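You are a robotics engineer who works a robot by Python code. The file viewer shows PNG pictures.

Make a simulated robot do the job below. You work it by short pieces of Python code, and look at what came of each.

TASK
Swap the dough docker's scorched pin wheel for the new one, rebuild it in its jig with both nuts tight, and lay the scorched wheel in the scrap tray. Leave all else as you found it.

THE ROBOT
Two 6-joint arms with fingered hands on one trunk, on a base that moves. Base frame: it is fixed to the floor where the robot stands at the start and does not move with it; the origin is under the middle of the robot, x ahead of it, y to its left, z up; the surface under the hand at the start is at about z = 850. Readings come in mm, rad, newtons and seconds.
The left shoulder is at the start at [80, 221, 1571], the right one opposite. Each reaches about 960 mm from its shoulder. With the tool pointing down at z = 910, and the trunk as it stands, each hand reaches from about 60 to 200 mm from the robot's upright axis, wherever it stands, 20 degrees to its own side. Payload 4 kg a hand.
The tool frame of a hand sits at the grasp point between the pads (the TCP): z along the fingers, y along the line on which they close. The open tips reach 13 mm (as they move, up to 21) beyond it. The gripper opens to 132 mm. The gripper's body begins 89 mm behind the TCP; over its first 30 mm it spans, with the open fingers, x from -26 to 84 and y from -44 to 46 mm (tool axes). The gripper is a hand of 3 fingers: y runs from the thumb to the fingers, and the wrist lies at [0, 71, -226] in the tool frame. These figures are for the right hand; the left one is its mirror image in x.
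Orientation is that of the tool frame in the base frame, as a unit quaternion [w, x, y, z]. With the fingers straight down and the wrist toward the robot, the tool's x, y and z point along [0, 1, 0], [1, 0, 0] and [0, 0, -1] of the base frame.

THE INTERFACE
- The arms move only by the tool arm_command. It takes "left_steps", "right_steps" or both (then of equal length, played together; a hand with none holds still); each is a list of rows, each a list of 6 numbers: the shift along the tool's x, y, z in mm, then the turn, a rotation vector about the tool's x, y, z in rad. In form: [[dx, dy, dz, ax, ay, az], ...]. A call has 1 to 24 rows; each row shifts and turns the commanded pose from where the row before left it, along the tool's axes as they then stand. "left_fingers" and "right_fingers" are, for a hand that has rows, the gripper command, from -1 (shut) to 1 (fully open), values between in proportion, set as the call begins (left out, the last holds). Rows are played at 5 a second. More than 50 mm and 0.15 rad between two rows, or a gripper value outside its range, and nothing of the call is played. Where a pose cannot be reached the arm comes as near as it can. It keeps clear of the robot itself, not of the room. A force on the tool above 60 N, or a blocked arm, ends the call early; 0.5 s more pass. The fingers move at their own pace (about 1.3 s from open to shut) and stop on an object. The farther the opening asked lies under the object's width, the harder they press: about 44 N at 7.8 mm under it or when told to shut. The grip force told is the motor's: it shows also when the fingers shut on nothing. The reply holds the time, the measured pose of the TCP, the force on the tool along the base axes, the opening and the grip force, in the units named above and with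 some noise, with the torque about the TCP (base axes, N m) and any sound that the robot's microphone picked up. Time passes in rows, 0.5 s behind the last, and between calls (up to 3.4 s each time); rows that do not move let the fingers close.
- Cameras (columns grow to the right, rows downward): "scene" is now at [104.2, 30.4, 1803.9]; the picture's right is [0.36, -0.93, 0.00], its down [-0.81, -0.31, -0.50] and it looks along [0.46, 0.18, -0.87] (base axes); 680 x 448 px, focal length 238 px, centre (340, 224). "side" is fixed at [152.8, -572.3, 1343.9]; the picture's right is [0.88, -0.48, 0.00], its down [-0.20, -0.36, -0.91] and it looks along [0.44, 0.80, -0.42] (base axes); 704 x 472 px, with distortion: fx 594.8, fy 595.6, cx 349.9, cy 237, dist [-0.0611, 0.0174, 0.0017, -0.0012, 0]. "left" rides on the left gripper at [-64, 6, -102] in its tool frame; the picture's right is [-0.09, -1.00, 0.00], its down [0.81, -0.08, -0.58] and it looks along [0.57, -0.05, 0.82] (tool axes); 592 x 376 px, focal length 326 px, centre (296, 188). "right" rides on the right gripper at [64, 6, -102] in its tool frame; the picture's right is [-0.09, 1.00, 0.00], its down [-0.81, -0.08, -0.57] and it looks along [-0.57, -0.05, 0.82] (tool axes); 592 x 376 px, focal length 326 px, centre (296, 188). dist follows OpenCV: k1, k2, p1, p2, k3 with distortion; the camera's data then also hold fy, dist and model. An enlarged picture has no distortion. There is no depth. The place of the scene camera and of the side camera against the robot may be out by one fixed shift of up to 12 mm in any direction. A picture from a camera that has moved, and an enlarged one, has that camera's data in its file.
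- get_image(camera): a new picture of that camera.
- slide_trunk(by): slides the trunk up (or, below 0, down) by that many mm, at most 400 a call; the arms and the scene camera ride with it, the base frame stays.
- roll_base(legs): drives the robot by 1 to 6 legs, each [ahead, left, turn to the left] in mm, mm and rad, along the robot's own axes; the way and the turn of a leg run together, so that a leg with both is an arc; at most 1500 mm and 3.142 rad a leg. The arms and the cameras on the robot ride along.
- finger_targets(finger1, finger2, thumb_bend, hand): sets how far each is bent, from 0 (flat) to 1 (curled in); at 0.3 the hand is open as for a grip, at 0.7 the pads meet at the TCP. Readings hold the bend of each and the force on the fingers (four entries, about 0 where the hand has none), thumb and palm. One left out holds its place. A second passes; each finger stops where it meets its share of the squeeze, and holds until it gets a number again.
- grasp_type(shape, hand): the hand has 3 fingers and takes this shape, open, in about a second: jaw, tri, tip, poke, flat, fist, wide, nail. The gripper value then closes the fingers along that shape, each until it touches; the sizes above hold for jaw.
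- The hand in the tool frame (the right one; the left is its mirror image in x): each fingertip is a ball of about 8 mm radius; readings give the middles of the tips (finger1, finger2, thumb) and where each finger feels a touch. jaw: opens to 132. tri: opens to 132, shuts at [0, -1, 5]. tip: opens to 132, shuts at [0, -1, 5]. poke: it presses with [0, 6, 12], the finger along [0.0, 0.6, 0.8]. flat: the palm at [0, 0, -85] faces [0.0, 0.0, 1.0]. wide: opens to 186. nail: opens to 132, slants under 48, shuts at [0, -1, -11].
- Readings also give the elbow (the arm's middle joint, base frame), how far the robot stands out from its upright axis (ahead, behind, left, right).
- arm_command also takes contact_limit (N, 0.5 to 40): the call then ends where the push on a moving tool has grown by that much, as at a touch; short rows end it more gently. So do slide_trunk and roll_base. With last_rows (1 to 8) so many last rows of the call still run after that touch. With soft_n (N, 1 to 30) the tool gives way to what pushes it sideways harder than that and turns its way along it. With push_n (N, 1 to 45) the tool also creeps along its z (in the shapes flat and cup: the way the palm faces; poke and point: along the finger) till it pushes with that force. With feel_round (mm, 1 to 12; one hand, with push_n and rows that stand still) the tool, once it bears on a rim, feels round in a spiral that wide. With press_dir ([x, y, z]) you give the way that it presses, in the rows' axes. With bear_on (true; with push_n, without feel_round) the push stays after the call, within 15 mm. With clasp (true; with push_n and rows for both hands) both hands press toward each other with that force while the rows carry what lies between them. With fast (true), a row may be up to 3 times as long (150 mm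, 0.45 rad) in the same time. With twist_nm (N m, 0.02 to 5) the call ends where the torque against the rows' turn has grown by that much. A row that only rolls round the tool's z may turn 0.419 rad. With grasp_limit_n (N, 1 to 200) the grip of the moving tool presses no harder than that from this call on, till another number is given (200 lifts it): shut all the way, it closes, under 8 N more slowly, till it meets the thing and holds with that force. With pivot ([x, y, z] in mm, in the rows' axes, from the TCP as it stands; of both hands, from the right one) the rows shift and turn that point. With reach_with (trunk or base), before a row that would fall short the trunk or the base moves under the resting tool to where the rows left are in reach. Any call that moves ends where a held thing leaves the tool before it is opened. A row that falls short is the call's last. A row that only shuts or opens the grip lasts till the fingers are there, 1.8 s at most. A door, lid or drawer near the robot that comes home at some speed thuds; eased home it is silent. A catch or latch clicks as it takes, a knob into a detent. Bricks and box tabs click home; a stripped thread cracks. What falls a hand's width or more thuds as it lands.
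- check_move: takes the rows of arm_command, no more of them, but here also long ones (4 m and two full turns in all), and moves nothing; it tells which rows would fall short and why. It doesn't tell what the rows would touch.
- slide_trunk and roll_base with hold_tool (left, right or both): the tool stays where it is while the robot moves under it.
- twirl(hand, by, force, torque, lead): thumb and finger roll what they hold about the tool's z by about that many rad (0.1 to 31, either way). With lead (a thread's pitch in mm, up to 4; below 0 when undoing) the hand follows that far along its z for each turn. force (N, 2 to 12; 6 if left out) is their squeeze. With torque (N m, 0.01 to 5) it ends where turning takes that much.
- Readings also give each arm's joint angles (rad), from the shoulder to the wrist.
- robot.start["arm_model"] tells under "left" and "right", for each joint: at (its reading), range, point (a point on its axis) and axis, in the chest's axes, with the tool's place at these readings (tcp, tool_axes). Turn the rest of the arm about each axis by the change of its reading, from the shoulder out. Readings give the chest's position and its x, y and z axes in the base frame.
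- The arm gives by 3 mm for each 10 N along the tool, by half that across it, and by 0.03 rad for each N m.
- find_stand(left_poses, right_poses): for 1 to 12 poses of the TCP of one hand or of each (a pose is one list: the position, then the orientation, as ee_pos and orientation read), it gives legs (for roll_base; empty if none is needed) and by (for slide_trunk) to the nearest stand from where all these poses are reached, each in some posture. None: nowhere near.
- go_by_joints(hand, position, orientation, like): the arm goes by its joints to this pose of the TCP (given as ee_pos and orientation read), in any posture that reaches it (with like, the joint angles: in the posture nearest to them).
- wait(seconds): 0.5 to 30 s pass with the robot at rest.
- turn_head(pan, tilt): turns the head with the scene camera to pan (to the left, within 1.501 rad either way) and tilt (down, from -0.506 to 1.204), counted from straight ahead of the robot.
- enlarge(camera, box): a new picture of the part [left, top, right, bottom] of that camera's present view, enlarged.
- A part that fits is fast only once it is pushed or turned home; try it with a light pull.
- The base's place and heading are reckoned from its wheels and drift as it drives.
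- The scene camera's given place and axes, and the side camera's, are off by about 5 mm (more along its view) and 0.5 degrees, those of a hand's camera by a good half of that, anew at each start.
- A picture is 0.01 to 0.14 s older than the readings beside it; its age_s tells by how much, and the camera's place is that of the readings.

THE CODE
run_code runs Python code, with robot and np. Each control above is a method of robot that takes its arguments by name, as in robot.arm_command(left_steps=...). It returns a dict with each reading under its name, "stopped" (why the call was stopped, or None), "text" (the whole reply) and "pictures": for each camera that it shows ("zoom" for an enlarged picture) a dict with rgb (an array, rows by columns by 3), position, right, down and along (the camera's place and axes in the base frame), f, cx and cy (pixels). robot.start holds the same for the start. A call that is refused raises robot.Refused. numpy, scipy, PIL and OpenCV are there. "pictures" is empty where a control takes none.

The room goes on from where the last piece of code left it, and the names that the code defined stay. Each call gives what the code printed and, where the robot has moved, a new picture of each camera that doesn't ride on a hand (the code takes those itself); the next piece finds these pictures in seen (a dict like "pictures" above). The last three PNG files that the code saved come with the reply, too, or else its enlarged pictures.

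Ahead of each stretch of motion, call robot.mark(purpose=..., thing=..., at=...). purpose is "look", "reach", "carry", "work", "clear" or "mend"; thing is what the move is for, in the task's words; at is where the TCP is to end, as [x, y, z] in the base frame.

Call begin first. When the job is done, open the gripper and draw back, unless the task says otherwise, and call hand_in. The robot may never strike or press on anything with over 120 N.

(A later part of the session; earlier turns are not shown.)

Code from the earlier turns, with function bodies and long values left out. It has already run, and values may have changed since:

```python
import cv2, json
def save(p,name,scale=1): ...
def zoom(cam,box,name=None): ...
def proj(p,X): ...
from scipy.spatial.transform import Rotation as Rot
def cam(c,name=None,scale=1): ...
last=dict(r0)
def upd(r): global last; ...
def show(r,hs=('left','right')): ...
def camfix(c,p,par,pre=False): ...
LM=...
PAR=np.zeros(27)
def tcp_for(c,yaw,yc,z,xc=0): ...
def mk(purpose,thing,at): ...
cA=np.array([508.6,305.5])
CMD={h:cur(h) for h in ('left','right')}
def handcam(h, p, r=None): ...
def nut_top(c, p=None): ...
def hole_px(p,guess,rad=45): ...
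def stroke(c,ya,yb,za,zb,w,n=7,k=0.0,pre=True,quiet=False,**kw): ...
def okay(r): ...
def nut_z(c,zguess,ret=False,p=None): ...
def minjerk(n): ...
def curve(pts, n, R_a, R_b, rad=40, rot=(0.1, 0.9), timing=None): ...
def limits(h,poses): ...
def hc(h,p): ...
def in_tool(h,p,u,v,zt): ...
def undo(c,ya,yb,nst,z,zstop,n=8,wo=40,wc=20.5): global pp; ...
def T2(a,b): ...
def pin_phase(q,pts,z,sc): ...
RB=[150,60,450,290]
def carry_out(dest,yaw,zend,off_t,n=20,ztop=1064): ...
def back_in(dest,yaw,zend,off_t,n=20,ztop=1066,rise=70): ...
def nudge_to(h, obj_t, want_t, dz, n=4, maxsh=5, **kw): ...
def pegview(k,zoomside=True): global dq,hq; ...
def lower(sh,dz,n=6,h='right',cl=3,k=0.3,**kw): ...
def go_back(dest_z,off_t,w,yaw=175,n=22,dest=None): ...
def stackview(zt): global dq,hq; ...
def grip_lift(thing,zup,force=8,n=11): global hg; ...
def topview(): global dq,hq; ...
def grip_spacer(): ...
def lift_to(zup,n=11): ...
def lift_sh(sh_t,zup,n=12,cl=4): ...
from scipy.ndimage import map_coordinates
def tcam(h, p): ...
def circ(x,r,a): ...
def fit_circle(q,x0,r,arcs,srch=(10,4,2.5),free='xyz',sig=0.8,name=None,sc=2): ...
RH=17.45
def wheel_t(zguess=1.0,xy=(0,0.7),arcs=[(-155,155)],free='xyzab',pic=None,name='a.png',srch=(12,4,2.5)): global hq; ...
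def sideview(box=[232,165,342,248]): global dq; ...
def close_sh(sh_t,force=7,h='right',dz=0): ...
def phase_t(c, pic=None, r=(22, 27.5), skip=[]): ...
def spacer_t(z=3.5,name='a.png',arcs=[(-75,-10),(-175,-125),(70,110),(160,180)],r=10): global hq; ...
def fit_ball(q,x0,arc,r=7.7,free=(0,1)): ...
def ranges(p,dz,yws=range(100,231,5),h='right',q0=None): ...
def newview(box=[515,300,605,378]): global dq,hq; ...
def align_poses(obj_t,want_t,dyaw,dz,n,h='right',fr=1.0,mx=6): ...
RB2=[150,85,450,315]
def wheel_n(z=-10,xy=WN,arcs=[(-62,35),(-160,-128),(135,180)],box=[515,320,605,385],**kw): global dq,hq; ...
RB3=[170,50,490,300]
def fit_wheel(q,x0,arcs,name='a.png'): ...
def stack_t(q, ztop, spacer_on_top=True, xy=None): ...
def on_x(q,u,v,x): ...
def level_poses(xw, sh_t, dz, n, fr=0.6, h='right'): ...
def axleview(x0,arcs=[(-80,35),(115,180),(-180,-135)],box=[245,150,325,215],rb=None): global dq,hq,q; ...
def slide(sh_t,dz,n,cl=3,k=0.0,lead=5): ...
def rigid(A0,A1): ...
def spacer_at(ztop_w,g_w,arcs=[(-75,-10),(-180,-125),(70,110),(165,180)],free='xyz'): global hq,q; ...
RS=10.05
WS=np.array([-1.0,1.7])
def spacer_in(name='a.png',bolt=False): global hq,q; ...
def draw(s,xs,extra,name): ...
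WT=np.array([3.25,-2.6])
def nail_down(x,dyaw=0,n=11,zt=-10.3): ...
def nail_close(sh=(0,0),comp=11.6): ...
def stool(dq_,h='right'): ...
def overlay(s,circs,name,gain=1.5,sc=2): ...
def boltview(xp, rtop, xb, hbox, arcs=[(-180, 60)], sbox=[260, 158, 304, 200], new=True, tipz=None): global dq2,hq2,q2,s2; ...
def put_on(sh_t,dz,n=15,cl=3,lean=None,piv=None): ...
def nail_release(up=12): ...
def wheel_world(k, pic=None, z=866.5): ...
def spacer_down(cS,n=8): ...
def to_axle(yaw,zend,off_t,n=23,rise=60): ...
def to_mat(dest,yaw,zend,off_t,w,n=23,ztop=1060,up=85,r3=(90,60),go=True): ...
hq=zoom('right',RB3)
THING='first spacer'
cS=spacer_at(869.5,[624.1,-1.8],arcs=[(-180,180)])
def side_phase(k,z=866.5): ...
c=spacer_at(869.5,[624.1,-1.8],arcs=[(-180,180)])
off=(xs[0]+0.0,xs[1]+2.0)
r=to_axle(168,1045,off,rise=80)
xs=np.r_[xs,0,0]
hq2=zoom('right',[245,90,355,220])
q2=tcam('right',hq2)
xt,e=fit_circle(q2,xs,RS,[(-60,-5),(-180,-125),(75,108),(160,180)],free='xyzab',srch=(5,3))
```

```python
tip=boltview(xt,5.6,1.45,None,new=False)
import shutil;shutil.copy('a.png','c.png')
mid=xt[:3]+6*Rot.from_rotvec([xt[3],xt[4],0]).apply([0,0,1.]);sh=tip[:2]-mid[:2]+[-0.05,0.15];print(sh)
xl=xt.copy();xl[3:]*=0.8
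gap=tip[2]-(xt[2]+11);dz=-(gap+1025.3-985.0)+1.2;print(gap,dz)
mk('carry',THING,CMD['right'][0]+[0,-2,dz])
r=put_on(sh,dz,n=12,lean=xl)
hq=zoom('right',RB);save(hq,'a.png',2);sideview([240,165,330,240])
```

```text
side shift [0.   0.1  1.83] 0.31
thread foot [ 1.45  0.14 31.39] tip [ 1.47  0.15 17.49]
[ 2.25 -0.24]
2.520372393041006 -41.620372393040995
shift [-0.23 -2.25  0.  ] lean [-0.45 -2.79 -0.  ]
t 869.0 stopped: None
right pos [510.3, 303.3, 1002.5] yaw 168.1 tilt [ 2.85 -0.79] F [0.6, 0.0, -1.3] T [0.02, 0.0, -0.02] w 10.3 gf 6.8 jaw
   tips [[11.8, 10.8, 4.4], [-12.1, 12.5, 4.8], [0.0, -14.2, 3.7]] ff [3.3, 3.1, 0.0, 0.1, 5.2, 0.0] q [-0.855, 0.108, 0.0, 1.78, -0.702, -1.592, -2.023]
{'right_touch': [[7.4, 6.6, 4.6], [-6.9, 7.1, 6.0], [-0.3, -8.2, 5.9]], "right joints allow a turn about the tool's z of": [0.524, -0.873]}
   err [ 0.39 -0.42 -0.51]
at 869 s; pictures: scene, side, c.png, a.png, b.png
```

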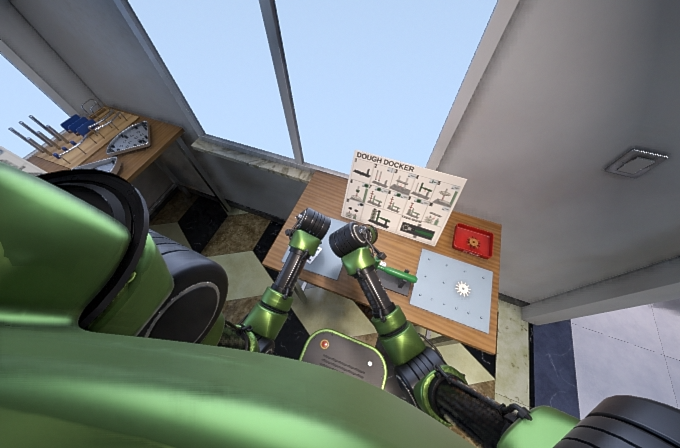

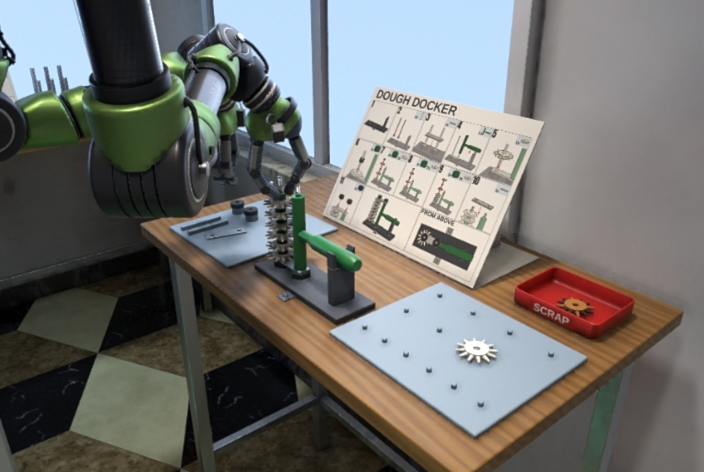

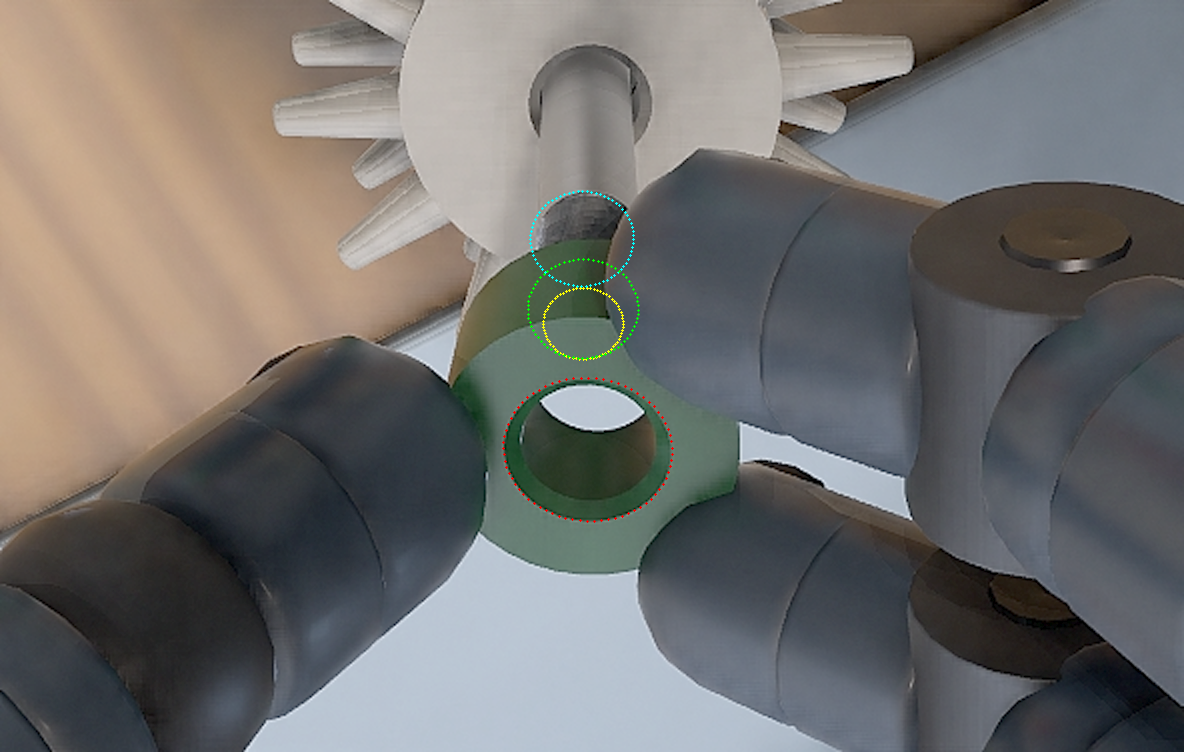

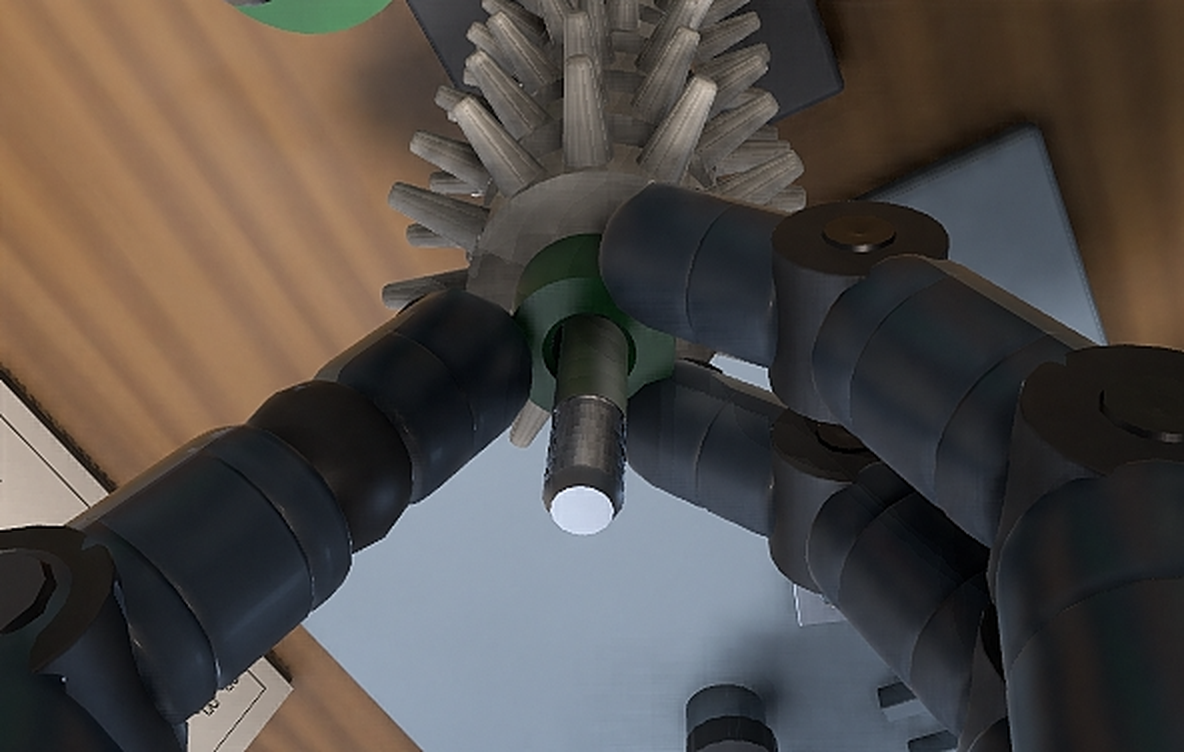

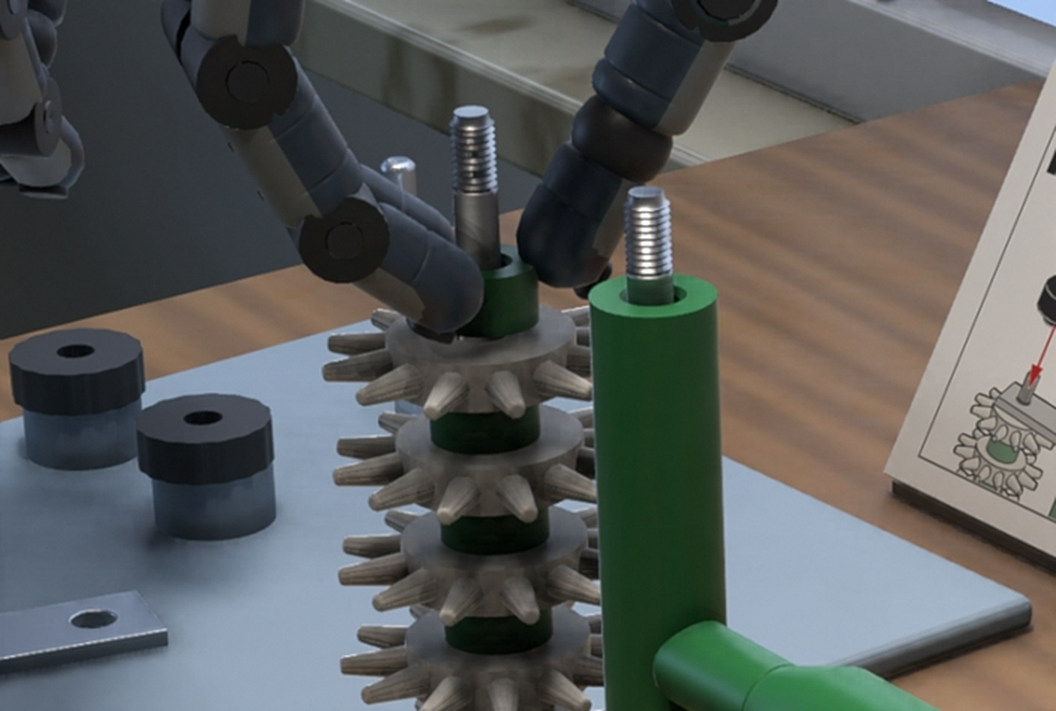

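```python
THING='first pin wheel'
r=to_mat([636.5,-71.2],153.8,902,(4.6,-1.9),40)
r=upd(robot.grasp_type(shape='nail',hand='right'))
hq=zoom('right',[150,30,450,260]);q=tcam('right',hq)
x=fit_wheel(q,[3.25,-2.7,35.5],[(-180,180)]);ph=phase_t(x[:3]);print(ph)
sideview([240,165,330,240])
```

```text
(np.float64(37.9), np.float64(0.035), np.float64(0.31), np.float64(0.0001))
t 874.9 stopped: None
right pos [636.5, -66.6, 902.6] yaw 153.8 tilt [0.1  0.06] F [-0.6, 0.4, -0.2] T [0.02, 0.01, -0.01] w 39.6 gf 0.0 jaw
   tips [[11.5, 28.2, 4.6], [-12.1, 28.0, 5.1], [0.4, -28.9, 3.8]] ff [0.1, 0.0, 0.0, 0.1, 0.0, 0.0] q [0.18, -0.07, 0.0, 1.696, -0.34, -1.007, -2.594]
{"right joints allow a turn about the tool's z of": [1.745, -0.175]}
   err [-0.33 -0.37  0.6 ]
hub top [ 2.56 -1.41 35.75] tilt [-0.06  0.07] res 0.09
(np.float64(6.5), np.float32(3.93))
at 877 s; pictures: scene, side, a.png, b.png
```

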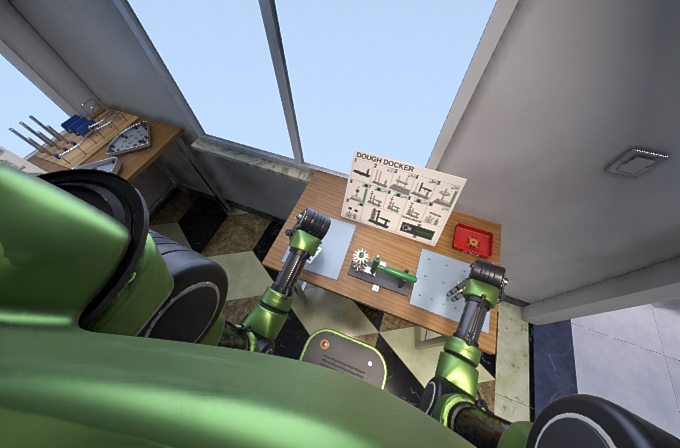

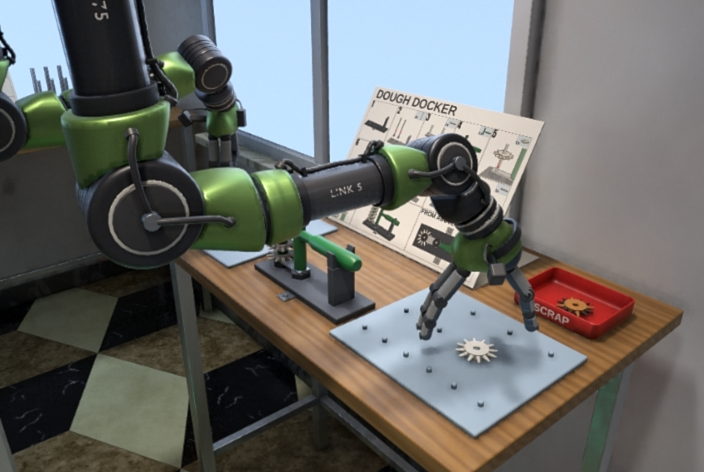

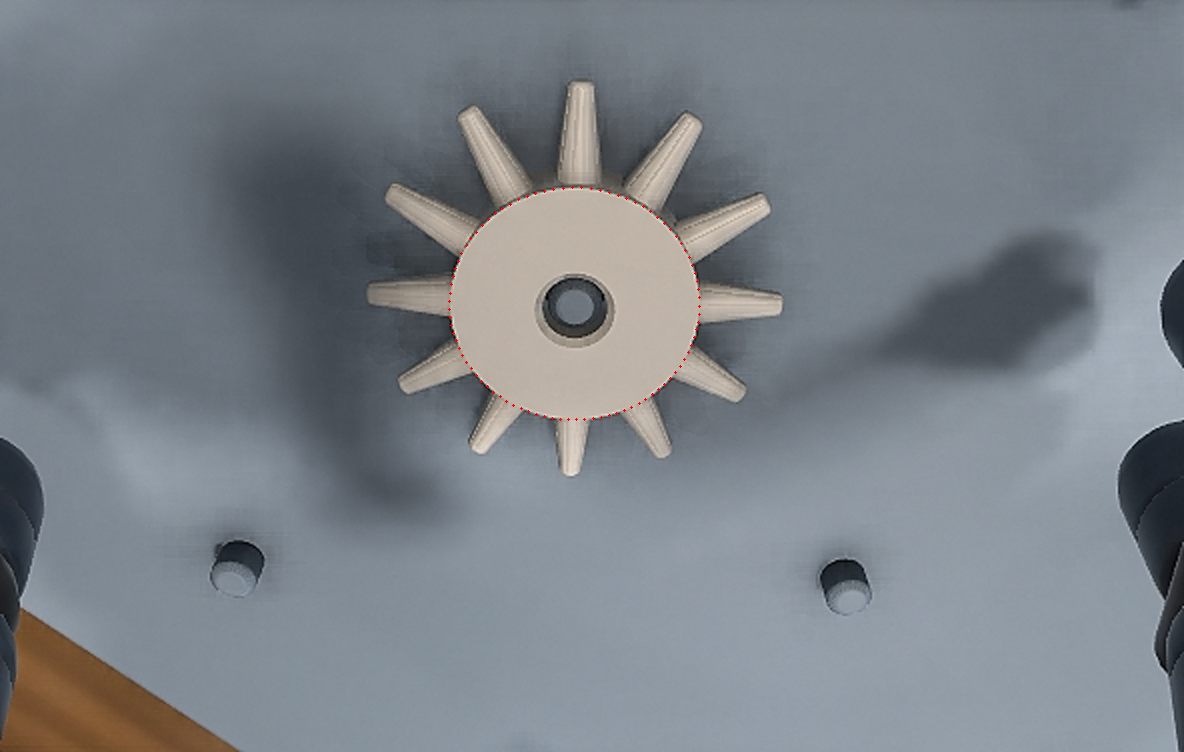

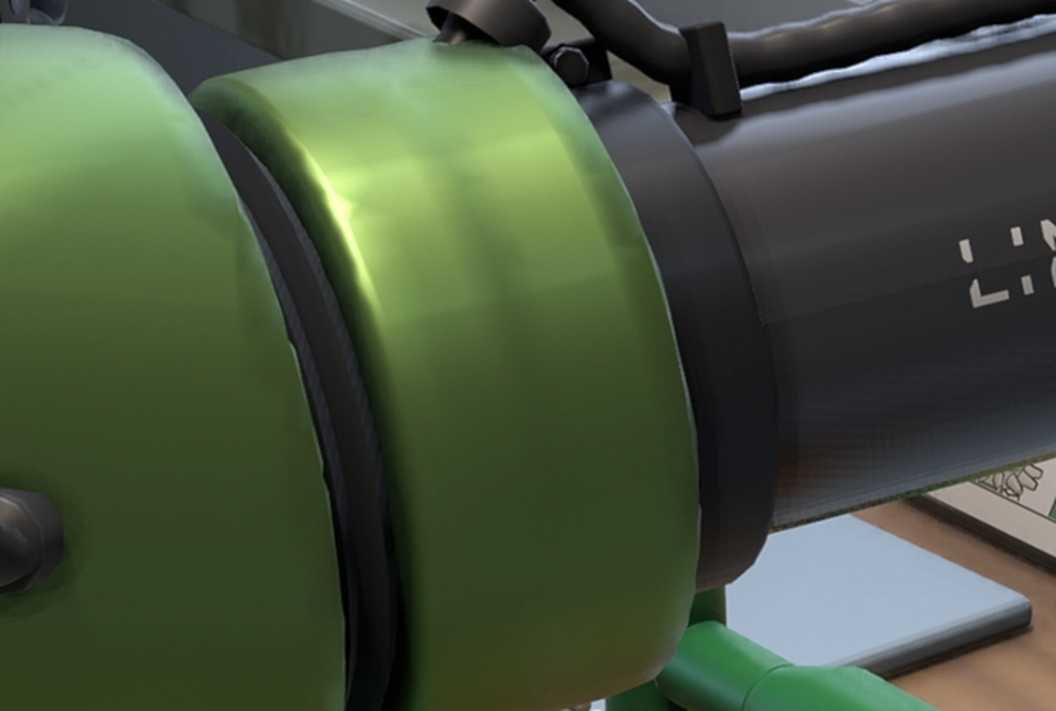

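```python
xx=x.copy();xx[:2]+=[-0.3,-0.3]
r=nail_down(xx,-0.2)
c=wheel_n(-10,WT,box=[430,310,520,375]);ph=phase_t(c);print(ph)
assert r['stopped'] is None and np.linalg.norm(c[:2]-WT)<0.9 and c[2]<-9.6 and abs(ph[0]-6.3)<1.3
r=nail_close(np.clip(c[:2]-WT,-0.5,0.5),comp=12.2)
hq=zoom('right',RB2);q=tcam('right',hq)
x=fit_wheel(q,[4.2,9.8,-7],[(-80,35),(115,180),(-180,-135)])
dq=zoom('side',[430,310,520,375]);save(dq,'b.png',1.6)
```

```text
shift [-0.35  1.29  0.  ] turn -0.2 dz -46.048270072721934
t 882.4 stopped: None
right pos [637.1, -66.7, 856.1] yaw 153.9 tilt [ 0.87 -0.54] F [-0.3, 0.2, 0.2] T [0.02, 0.01, -0.01] w 47.4 gf 0.1 nail
   tips [[11.4, 32.6, -11.8], [-11.7, 31.5, -9.9], [0.3, -33.5, -12.2]] ff [0.0, 0.0, 0.1, 0.0, 0.0, 0.0] q [0.169, -0.063, 0.0, 1.553, -0.396, -0.869, -2.515]
{"right joints allow a turn about the tool's z of": [2.094, -0.175]}
   err [ 0.75 -1.61 -0.09]
hub top (tool) [  3.46  -2.58 -10.57] | with tilt [  3.64  -2.49 -10.88] [-0.96  0.32] res 0.17 0.09
(np.float64(5.5), np.float32(2.9))
t 884.2 stopped: None
right pos [637.2, -67.2, 856.5] yaw 153.9 tilt [ 0.81 -0.44] F [-0.4, 1.5, 4.3] T [0.0, -0.01, 0.01] w 48.1 gf 0.1 nail
   tips [[11.4, 32.6, -11.8], [-11.7, 31.5, -9.9], [0.3, -33.5, -12.2]] ff [0.6, 1.1, 0.0, 0.1, 2.4, 0.1] q [0.173, -0.061, 0.0, 1.548, -0.394, -0.866, -2.517]
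{'right_touch': [[11.6, 27.8, -3.2], [-11.8, 28.5, -2.6], [-0.2, -33.3, -2.3]], "right joints allow a turn about the tool's z of": [2.094, -0.175]}
   err [ 0.96 -1.92  0.31]
t 888.1 stopped: None
right pos [649.6, -72.1, 860.5] yaw 153.9 tilt [ 0.87 -0.54] F [0.5, 2.5, 3.8] T [0.05, 0.07, -0.09] w 27.0 gf 6.7 nail
   tips [[12.1, 37.4, -8.3], [-11.9, 38.2, -9.1], [0.1, -12.3, -9.5]] ff [8.4, 10.0, 0.0, 0.0, 19.6, 0.0] q [0.185, -0.035, 0.0, 1.536, -0.382, -0.873, -2.536]
{'left_mean force': [-0.19, 0.02, 0.23], 'right_mean force': [-0.15, 1.94, 4.74], 'right_touch': [[12.0, 34.8, -1.6], [-9.9, 35.7, -3.7], [-0.7, -13.2, -1.8]], "right joints allow a turn about the tool's z of": [2.269, -0.175]}
   err [1.4 0.5 3.8]
hub top [ 4.33 10.36 -6.59] tilt [0.43 0.16] res 0.09
at 889 s; pictures: scene, side, a.png, b.png
```

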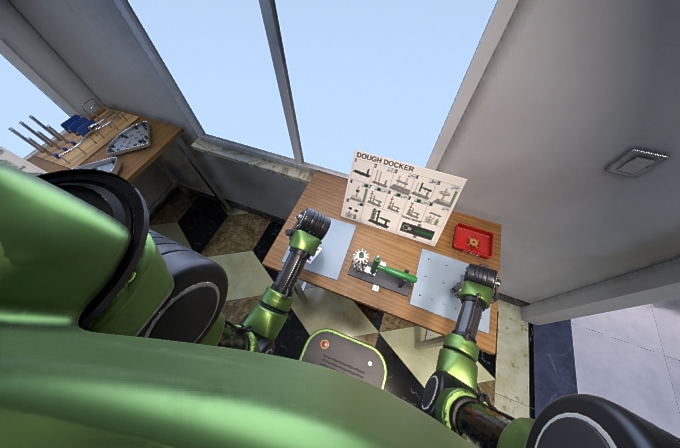

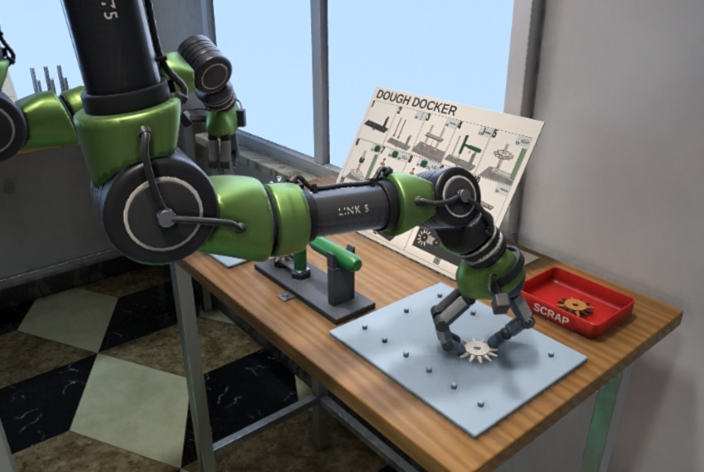

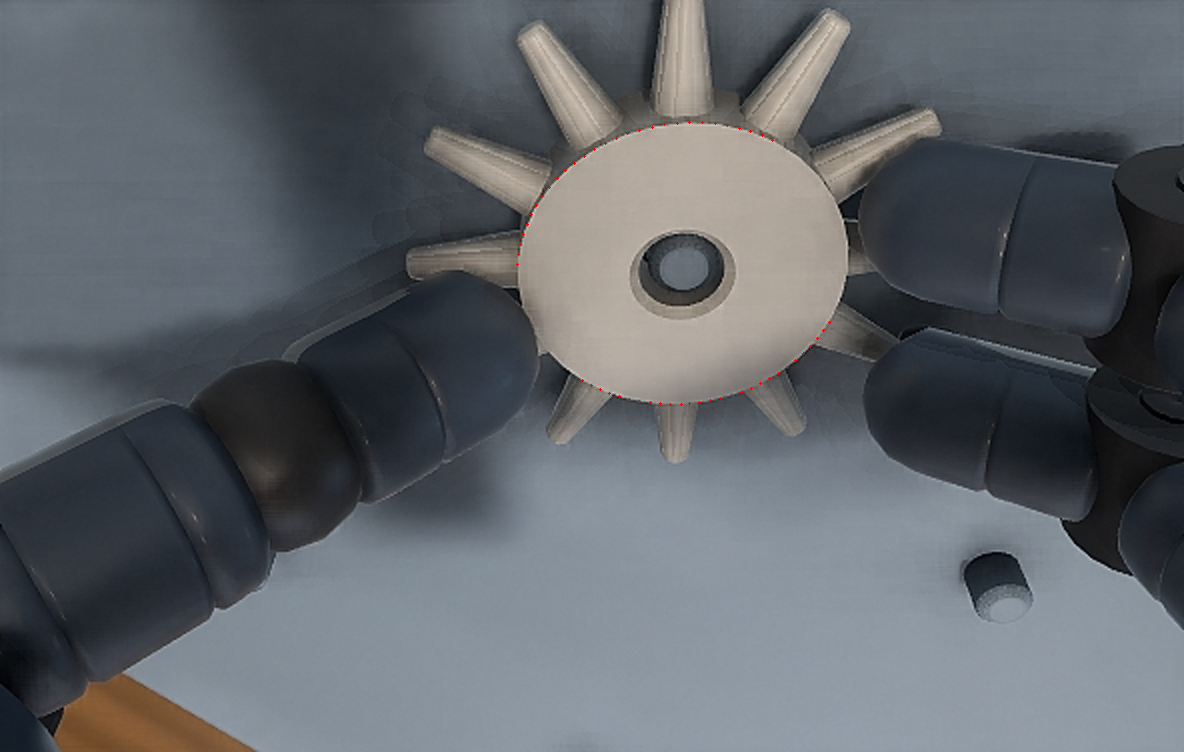

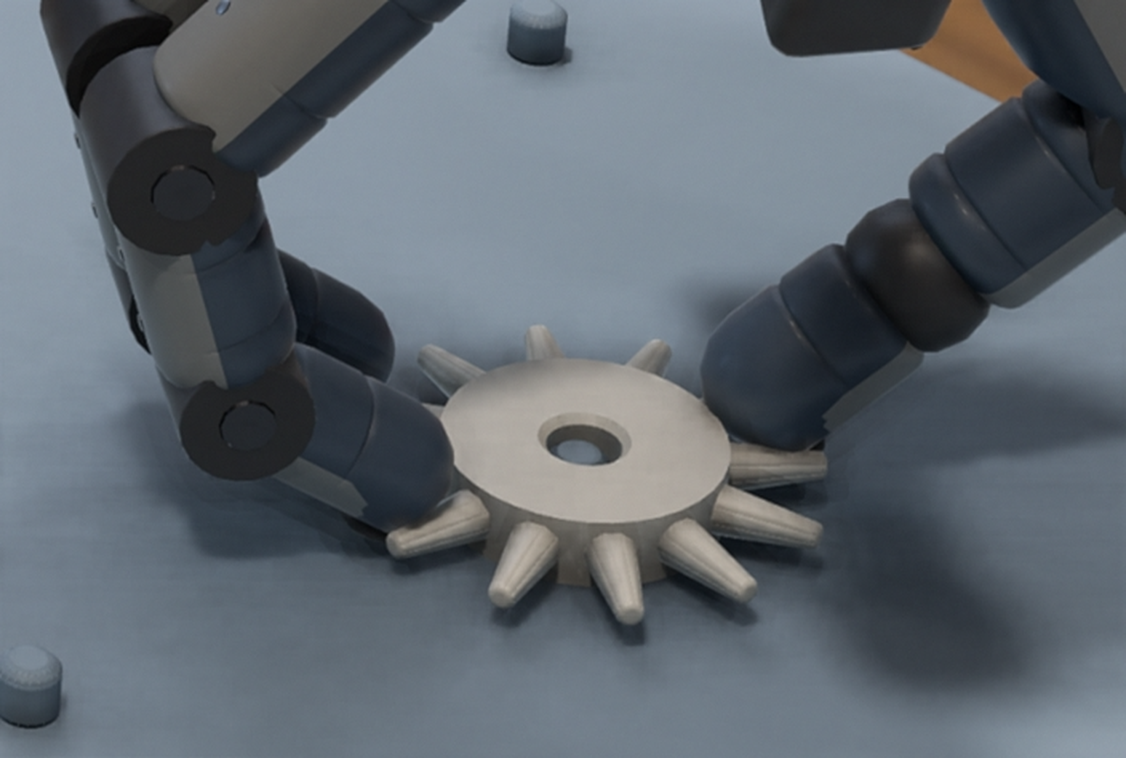

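```python
off=(x[0]+0.2,x[1]+1.8)
mk('carry',THING,tcp_for(cA,175,off[1],1032,xc=off[0]))
r=to_axle(175,1032,off,rise=80)
x=axleview([4.4,10.2,-6.5])
tip=boltview(x,RH,4.3,[285,125,365,195],arcs=[(-100,60),(130,180),(-180,-130)])
```

```text
(np.float64(38.9), np.float64(0.039), np.float64(0.35), np.float64(0.0001))
t 894.6 stopped: None
right pos [520.2, 309.7, 1029.3] yaw 174.9 tilt [ 0.32 -0.18] F [0.4, 0.1, -0.1] T [-0.02, 0.02, 0.02] w 27.1 gf 7.1 nail
   tips [[12.0, 35.5, -8.6], [-12.2, 37.2, -9.0], [0.1, -12.3, -9.5]] ff [9.9, 10.1, 0.0, 0.1, 29.6, 0.1] q [-0.813, 0.143, 0.0, 1.827, -0.609, -1.59, -2.194]
{'right_touch': [[13.1, 33.9, -0.8], [-10.1, 35.8, -1.9], [-1.3, -12.4, -2.1]], "right joints allow a turn about the tool's z of": [0.698, -0.698]}
   err [-0.9   0.74 -2.7 ]
hub top [ 4.28 10.11 -6.53] tilt [1.09 0.43] res 0.05
side shift [ 0.    1.14 -0.89] 0.58
thread foot [ 4.3   9.15 19.44] tip [4.34 9.07 5.54]
at 896 s; pictures: scene, side, a.png, b.png
```

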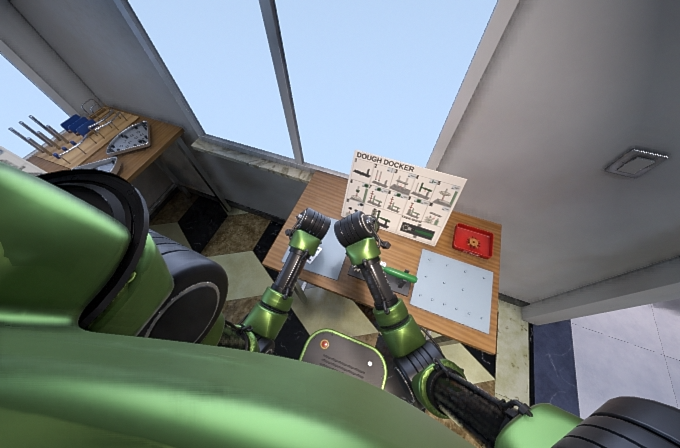

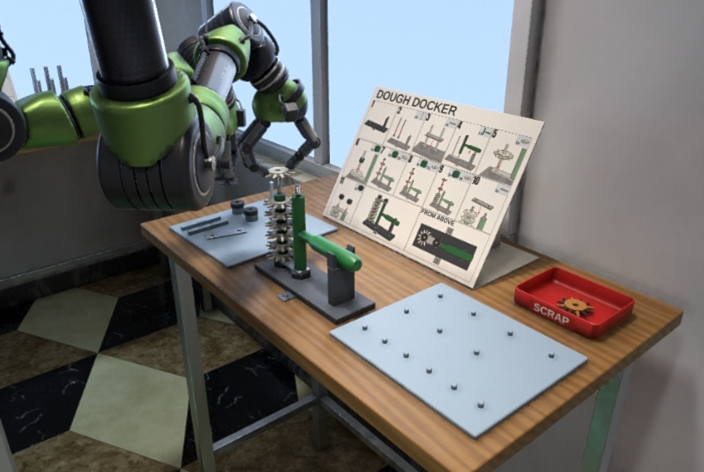

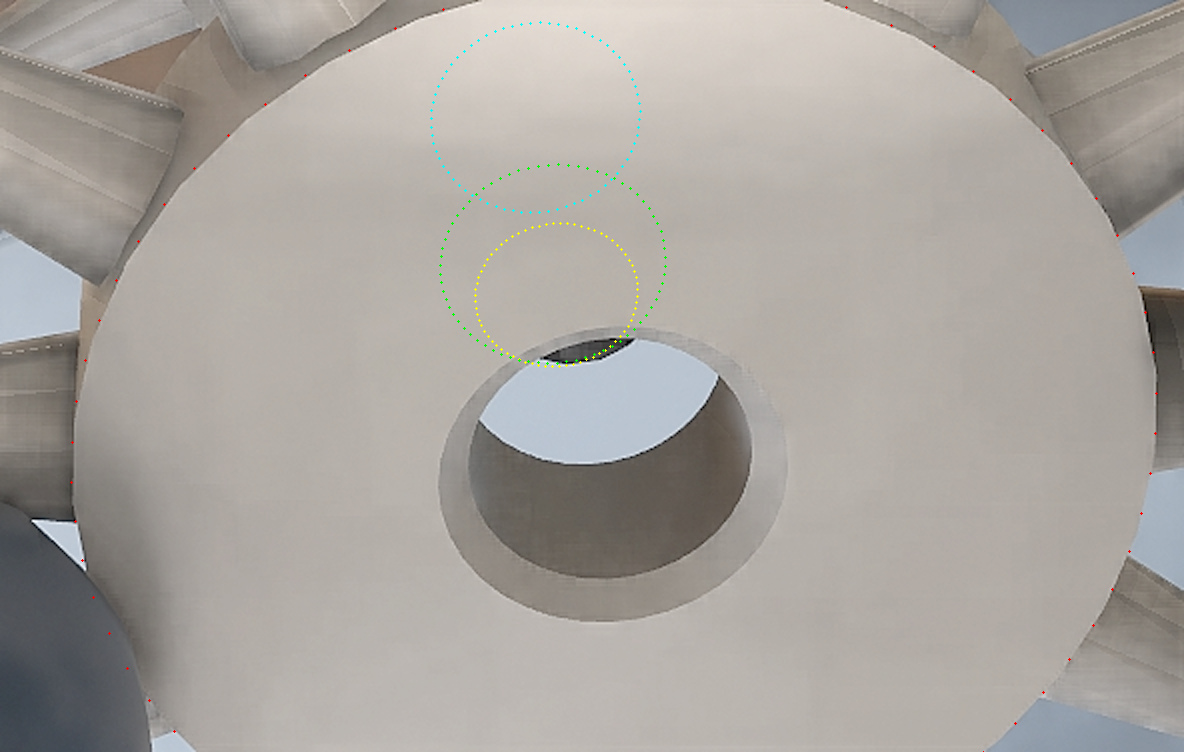

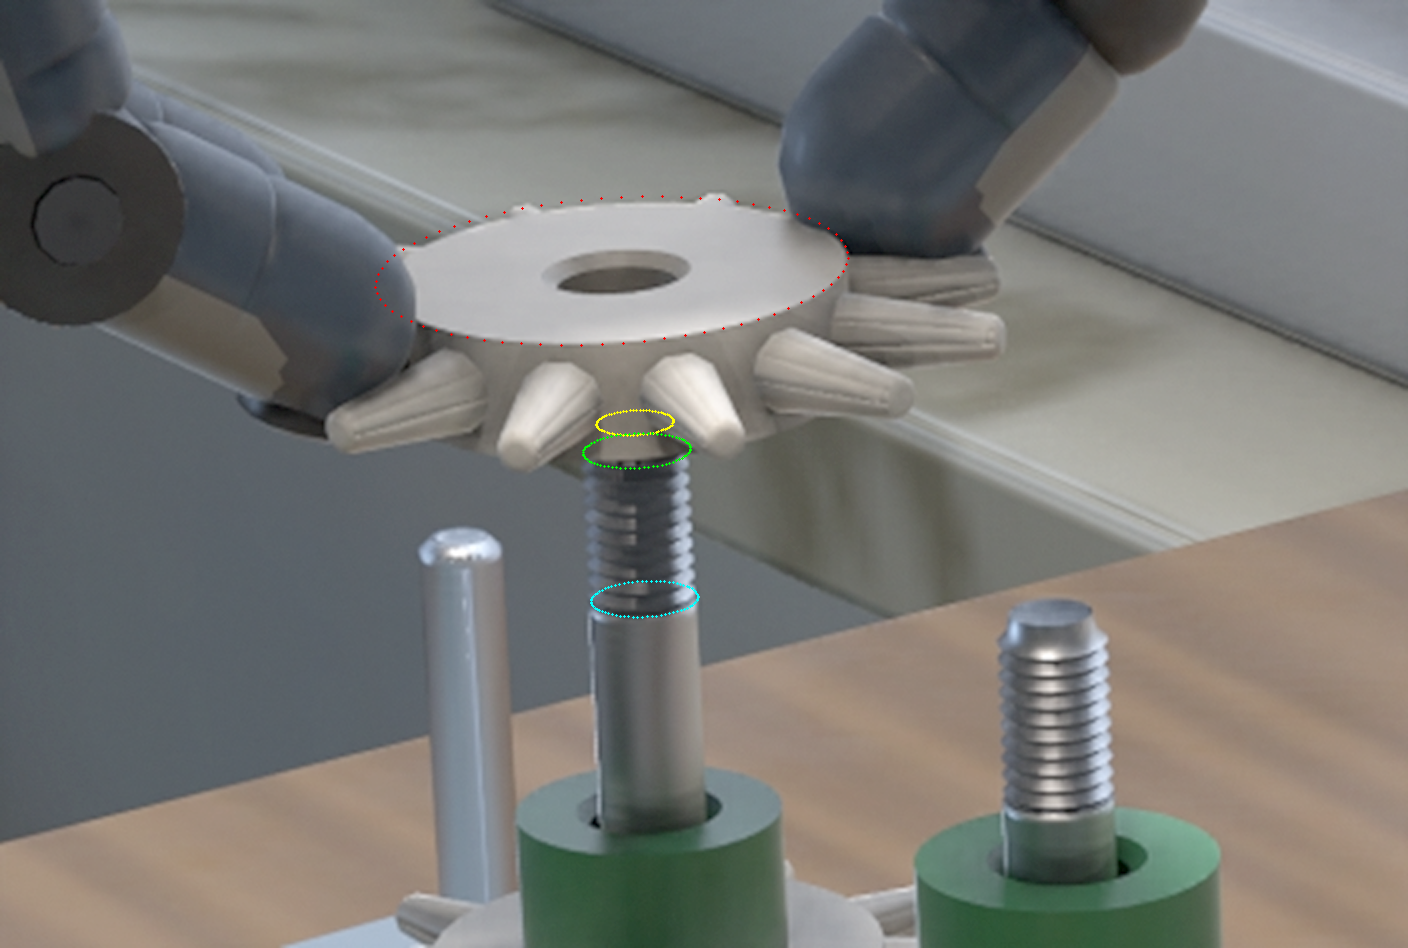

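```python
mk('carry',THING,CMD['right'][0]+[1,0,-32.6])
r=put_on((0.2,-0.75),-32.6,n=9)
x=axleview([4.3,10,-6.6],box=[240,165,330,240])
```

```text
t 899.2 stopped: None
right pos [520.6, 310.8, 997.2] yaw 174.9 tilt [ 0.32 -0.18] F [1.2, 0.2, 0.7] T [0.01, -0.03, 0.01] w 27.1 gf 7.1 nail
   tips [[12.0, 35.5, -8.6], [-12.2, 37.2, -9.0], [0.1, -12.3, -9.5]] ff [10.4, 10.4, 0.0, 0.0, 30.6, 0.0] q [-0.813, 0.124, 0.0, 1.754, -0.611, -1.513, -2.14]
{'right_touch': [[13.7, 33.9, -1.3], [-9.7, 35.8, -2.6], [-0.8, -12.5, -2.8]], "right joints allow a turn about the tool's z of": [0.698, -0.698]}
   err [-0.87  1.81 -1.12]
hub top [ 4.24 10.12 -6.48] tilt [1.16 0.33] res 0.08
at 899 s; pictures: scene, side, b.png, a.png
```

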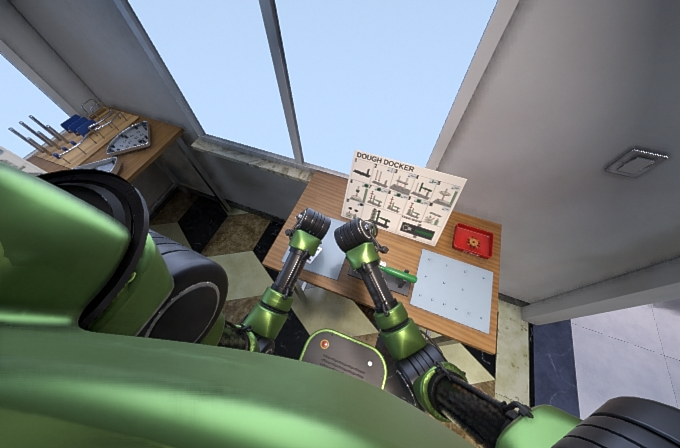

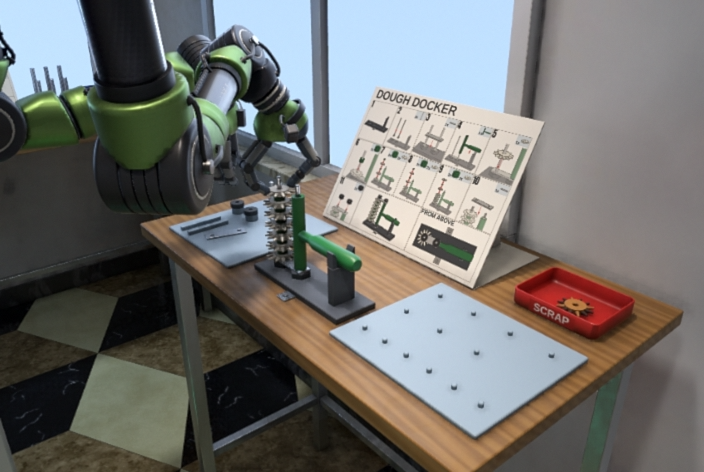

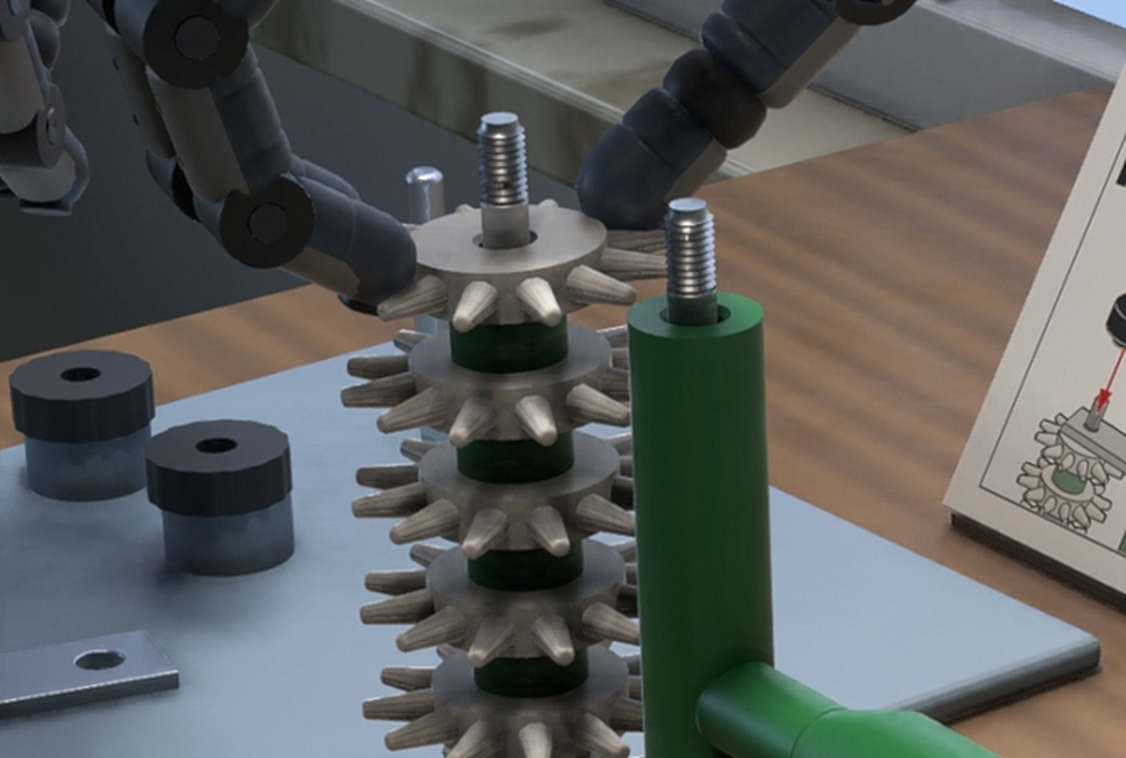

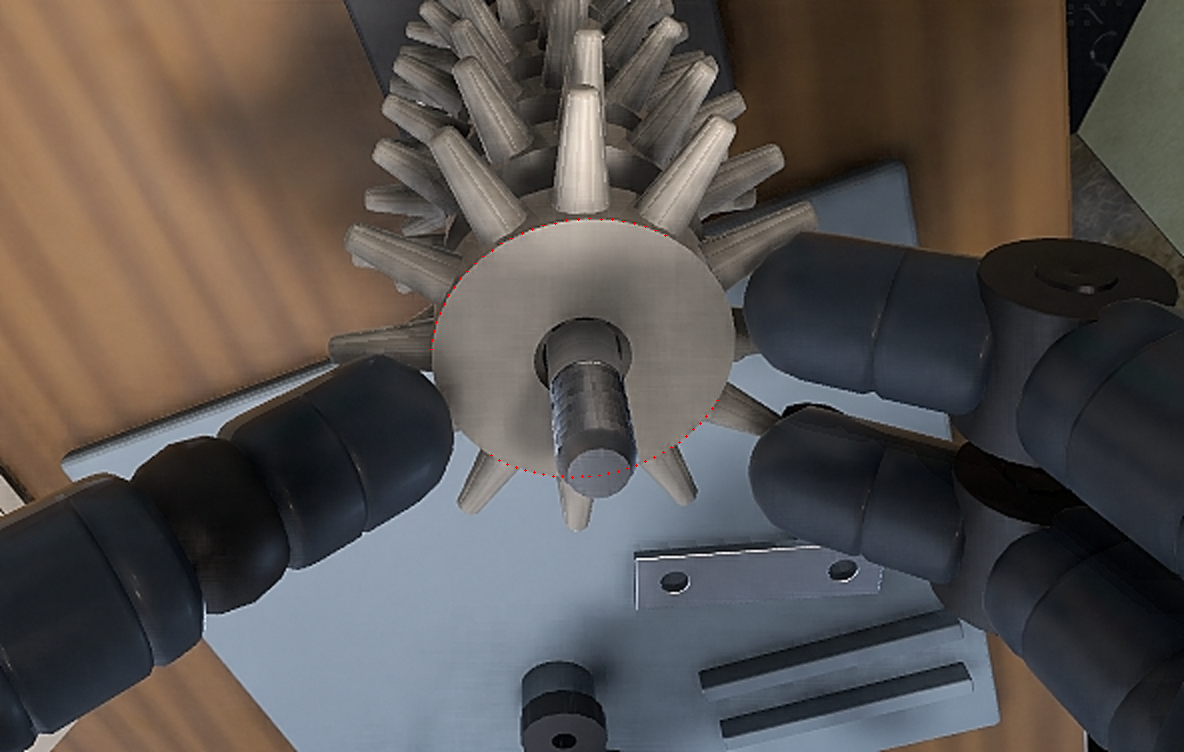

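```python
r=nail_release()
sideview([240,165,330,240])
pr=zoom('right',[300,225,470,345]);prc=hc('right',pr);save(pr,'a.png',2)
pl=cam('left');plc=hc('left',pl);save(pl,'c.png',2)
show(last)
```

```text
t 901.9 stopped: None
right pos [515.8, 309.8, 1008.4] yaw 174.9 tilt [ 0.32 -0.18] F [-0.3, -0.3, 0.1] T [-0.02, -0.04, -0.01] w 57.5 gf 0.1 nail
   tips [[12.4, 35.7, -3.8], [-12.2, 36.4, -3.6], [-0.3, -38.2, -6.7]] ff [0.0, 0.0, 0.0, 0.0, 0.0, 0.1] q [-0.824, 0.122, 0.0, 1.791, -0.613, -1.546, -2.152]
{"right joints allow a turn about the tool's z of": [0.698, -0.698]}
   err [-0.19  0.33 -1.92]
t 901.9 stopped: None
left pos [478.1, 487.1, 974.6] yaw 231.8 tilt [-0.11  0.04] F [-0.1, -0.4, 0.7] T [0.0, 0.01, 0.03] w 0.0 gf 14.0 tip
   tips [[-11.4, 0.1, 3.3], [12.1, 0.3, 3.1], [0.1, 1.1, 1.1]] ff [0.0, 0.1, 0.1, 0.0, 0.0, 0.0] q [-0.072, -0.218, 0.0, 2.049, -0.494, -1.328, -2.353]
right pos [515.8, 309.8, 1008.4] yaw 174.9 tilt [ 0.32 -0.18] F [-0.3, -0.3, 0.1] T [-0.02, -0.04, -0.01] w 57.5 gf 0.1 nail
   tips [[12.4, 35.7, -3.8], [-12.2, 36.4, -3.6], [-0.3, -38.2, -6.7]] ff [0.0, 0.0, 0.0, 0.0, 0.0, 0.1] q [-0.824, 0.122, 0.0, 1.791, -0.613, -1.546, -2.152]
{"right joints allow a turn about the tool's z of": [0.698, -0.698]}
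at 903 s; pictures: scene, side, b.png, a.png, c.png
```

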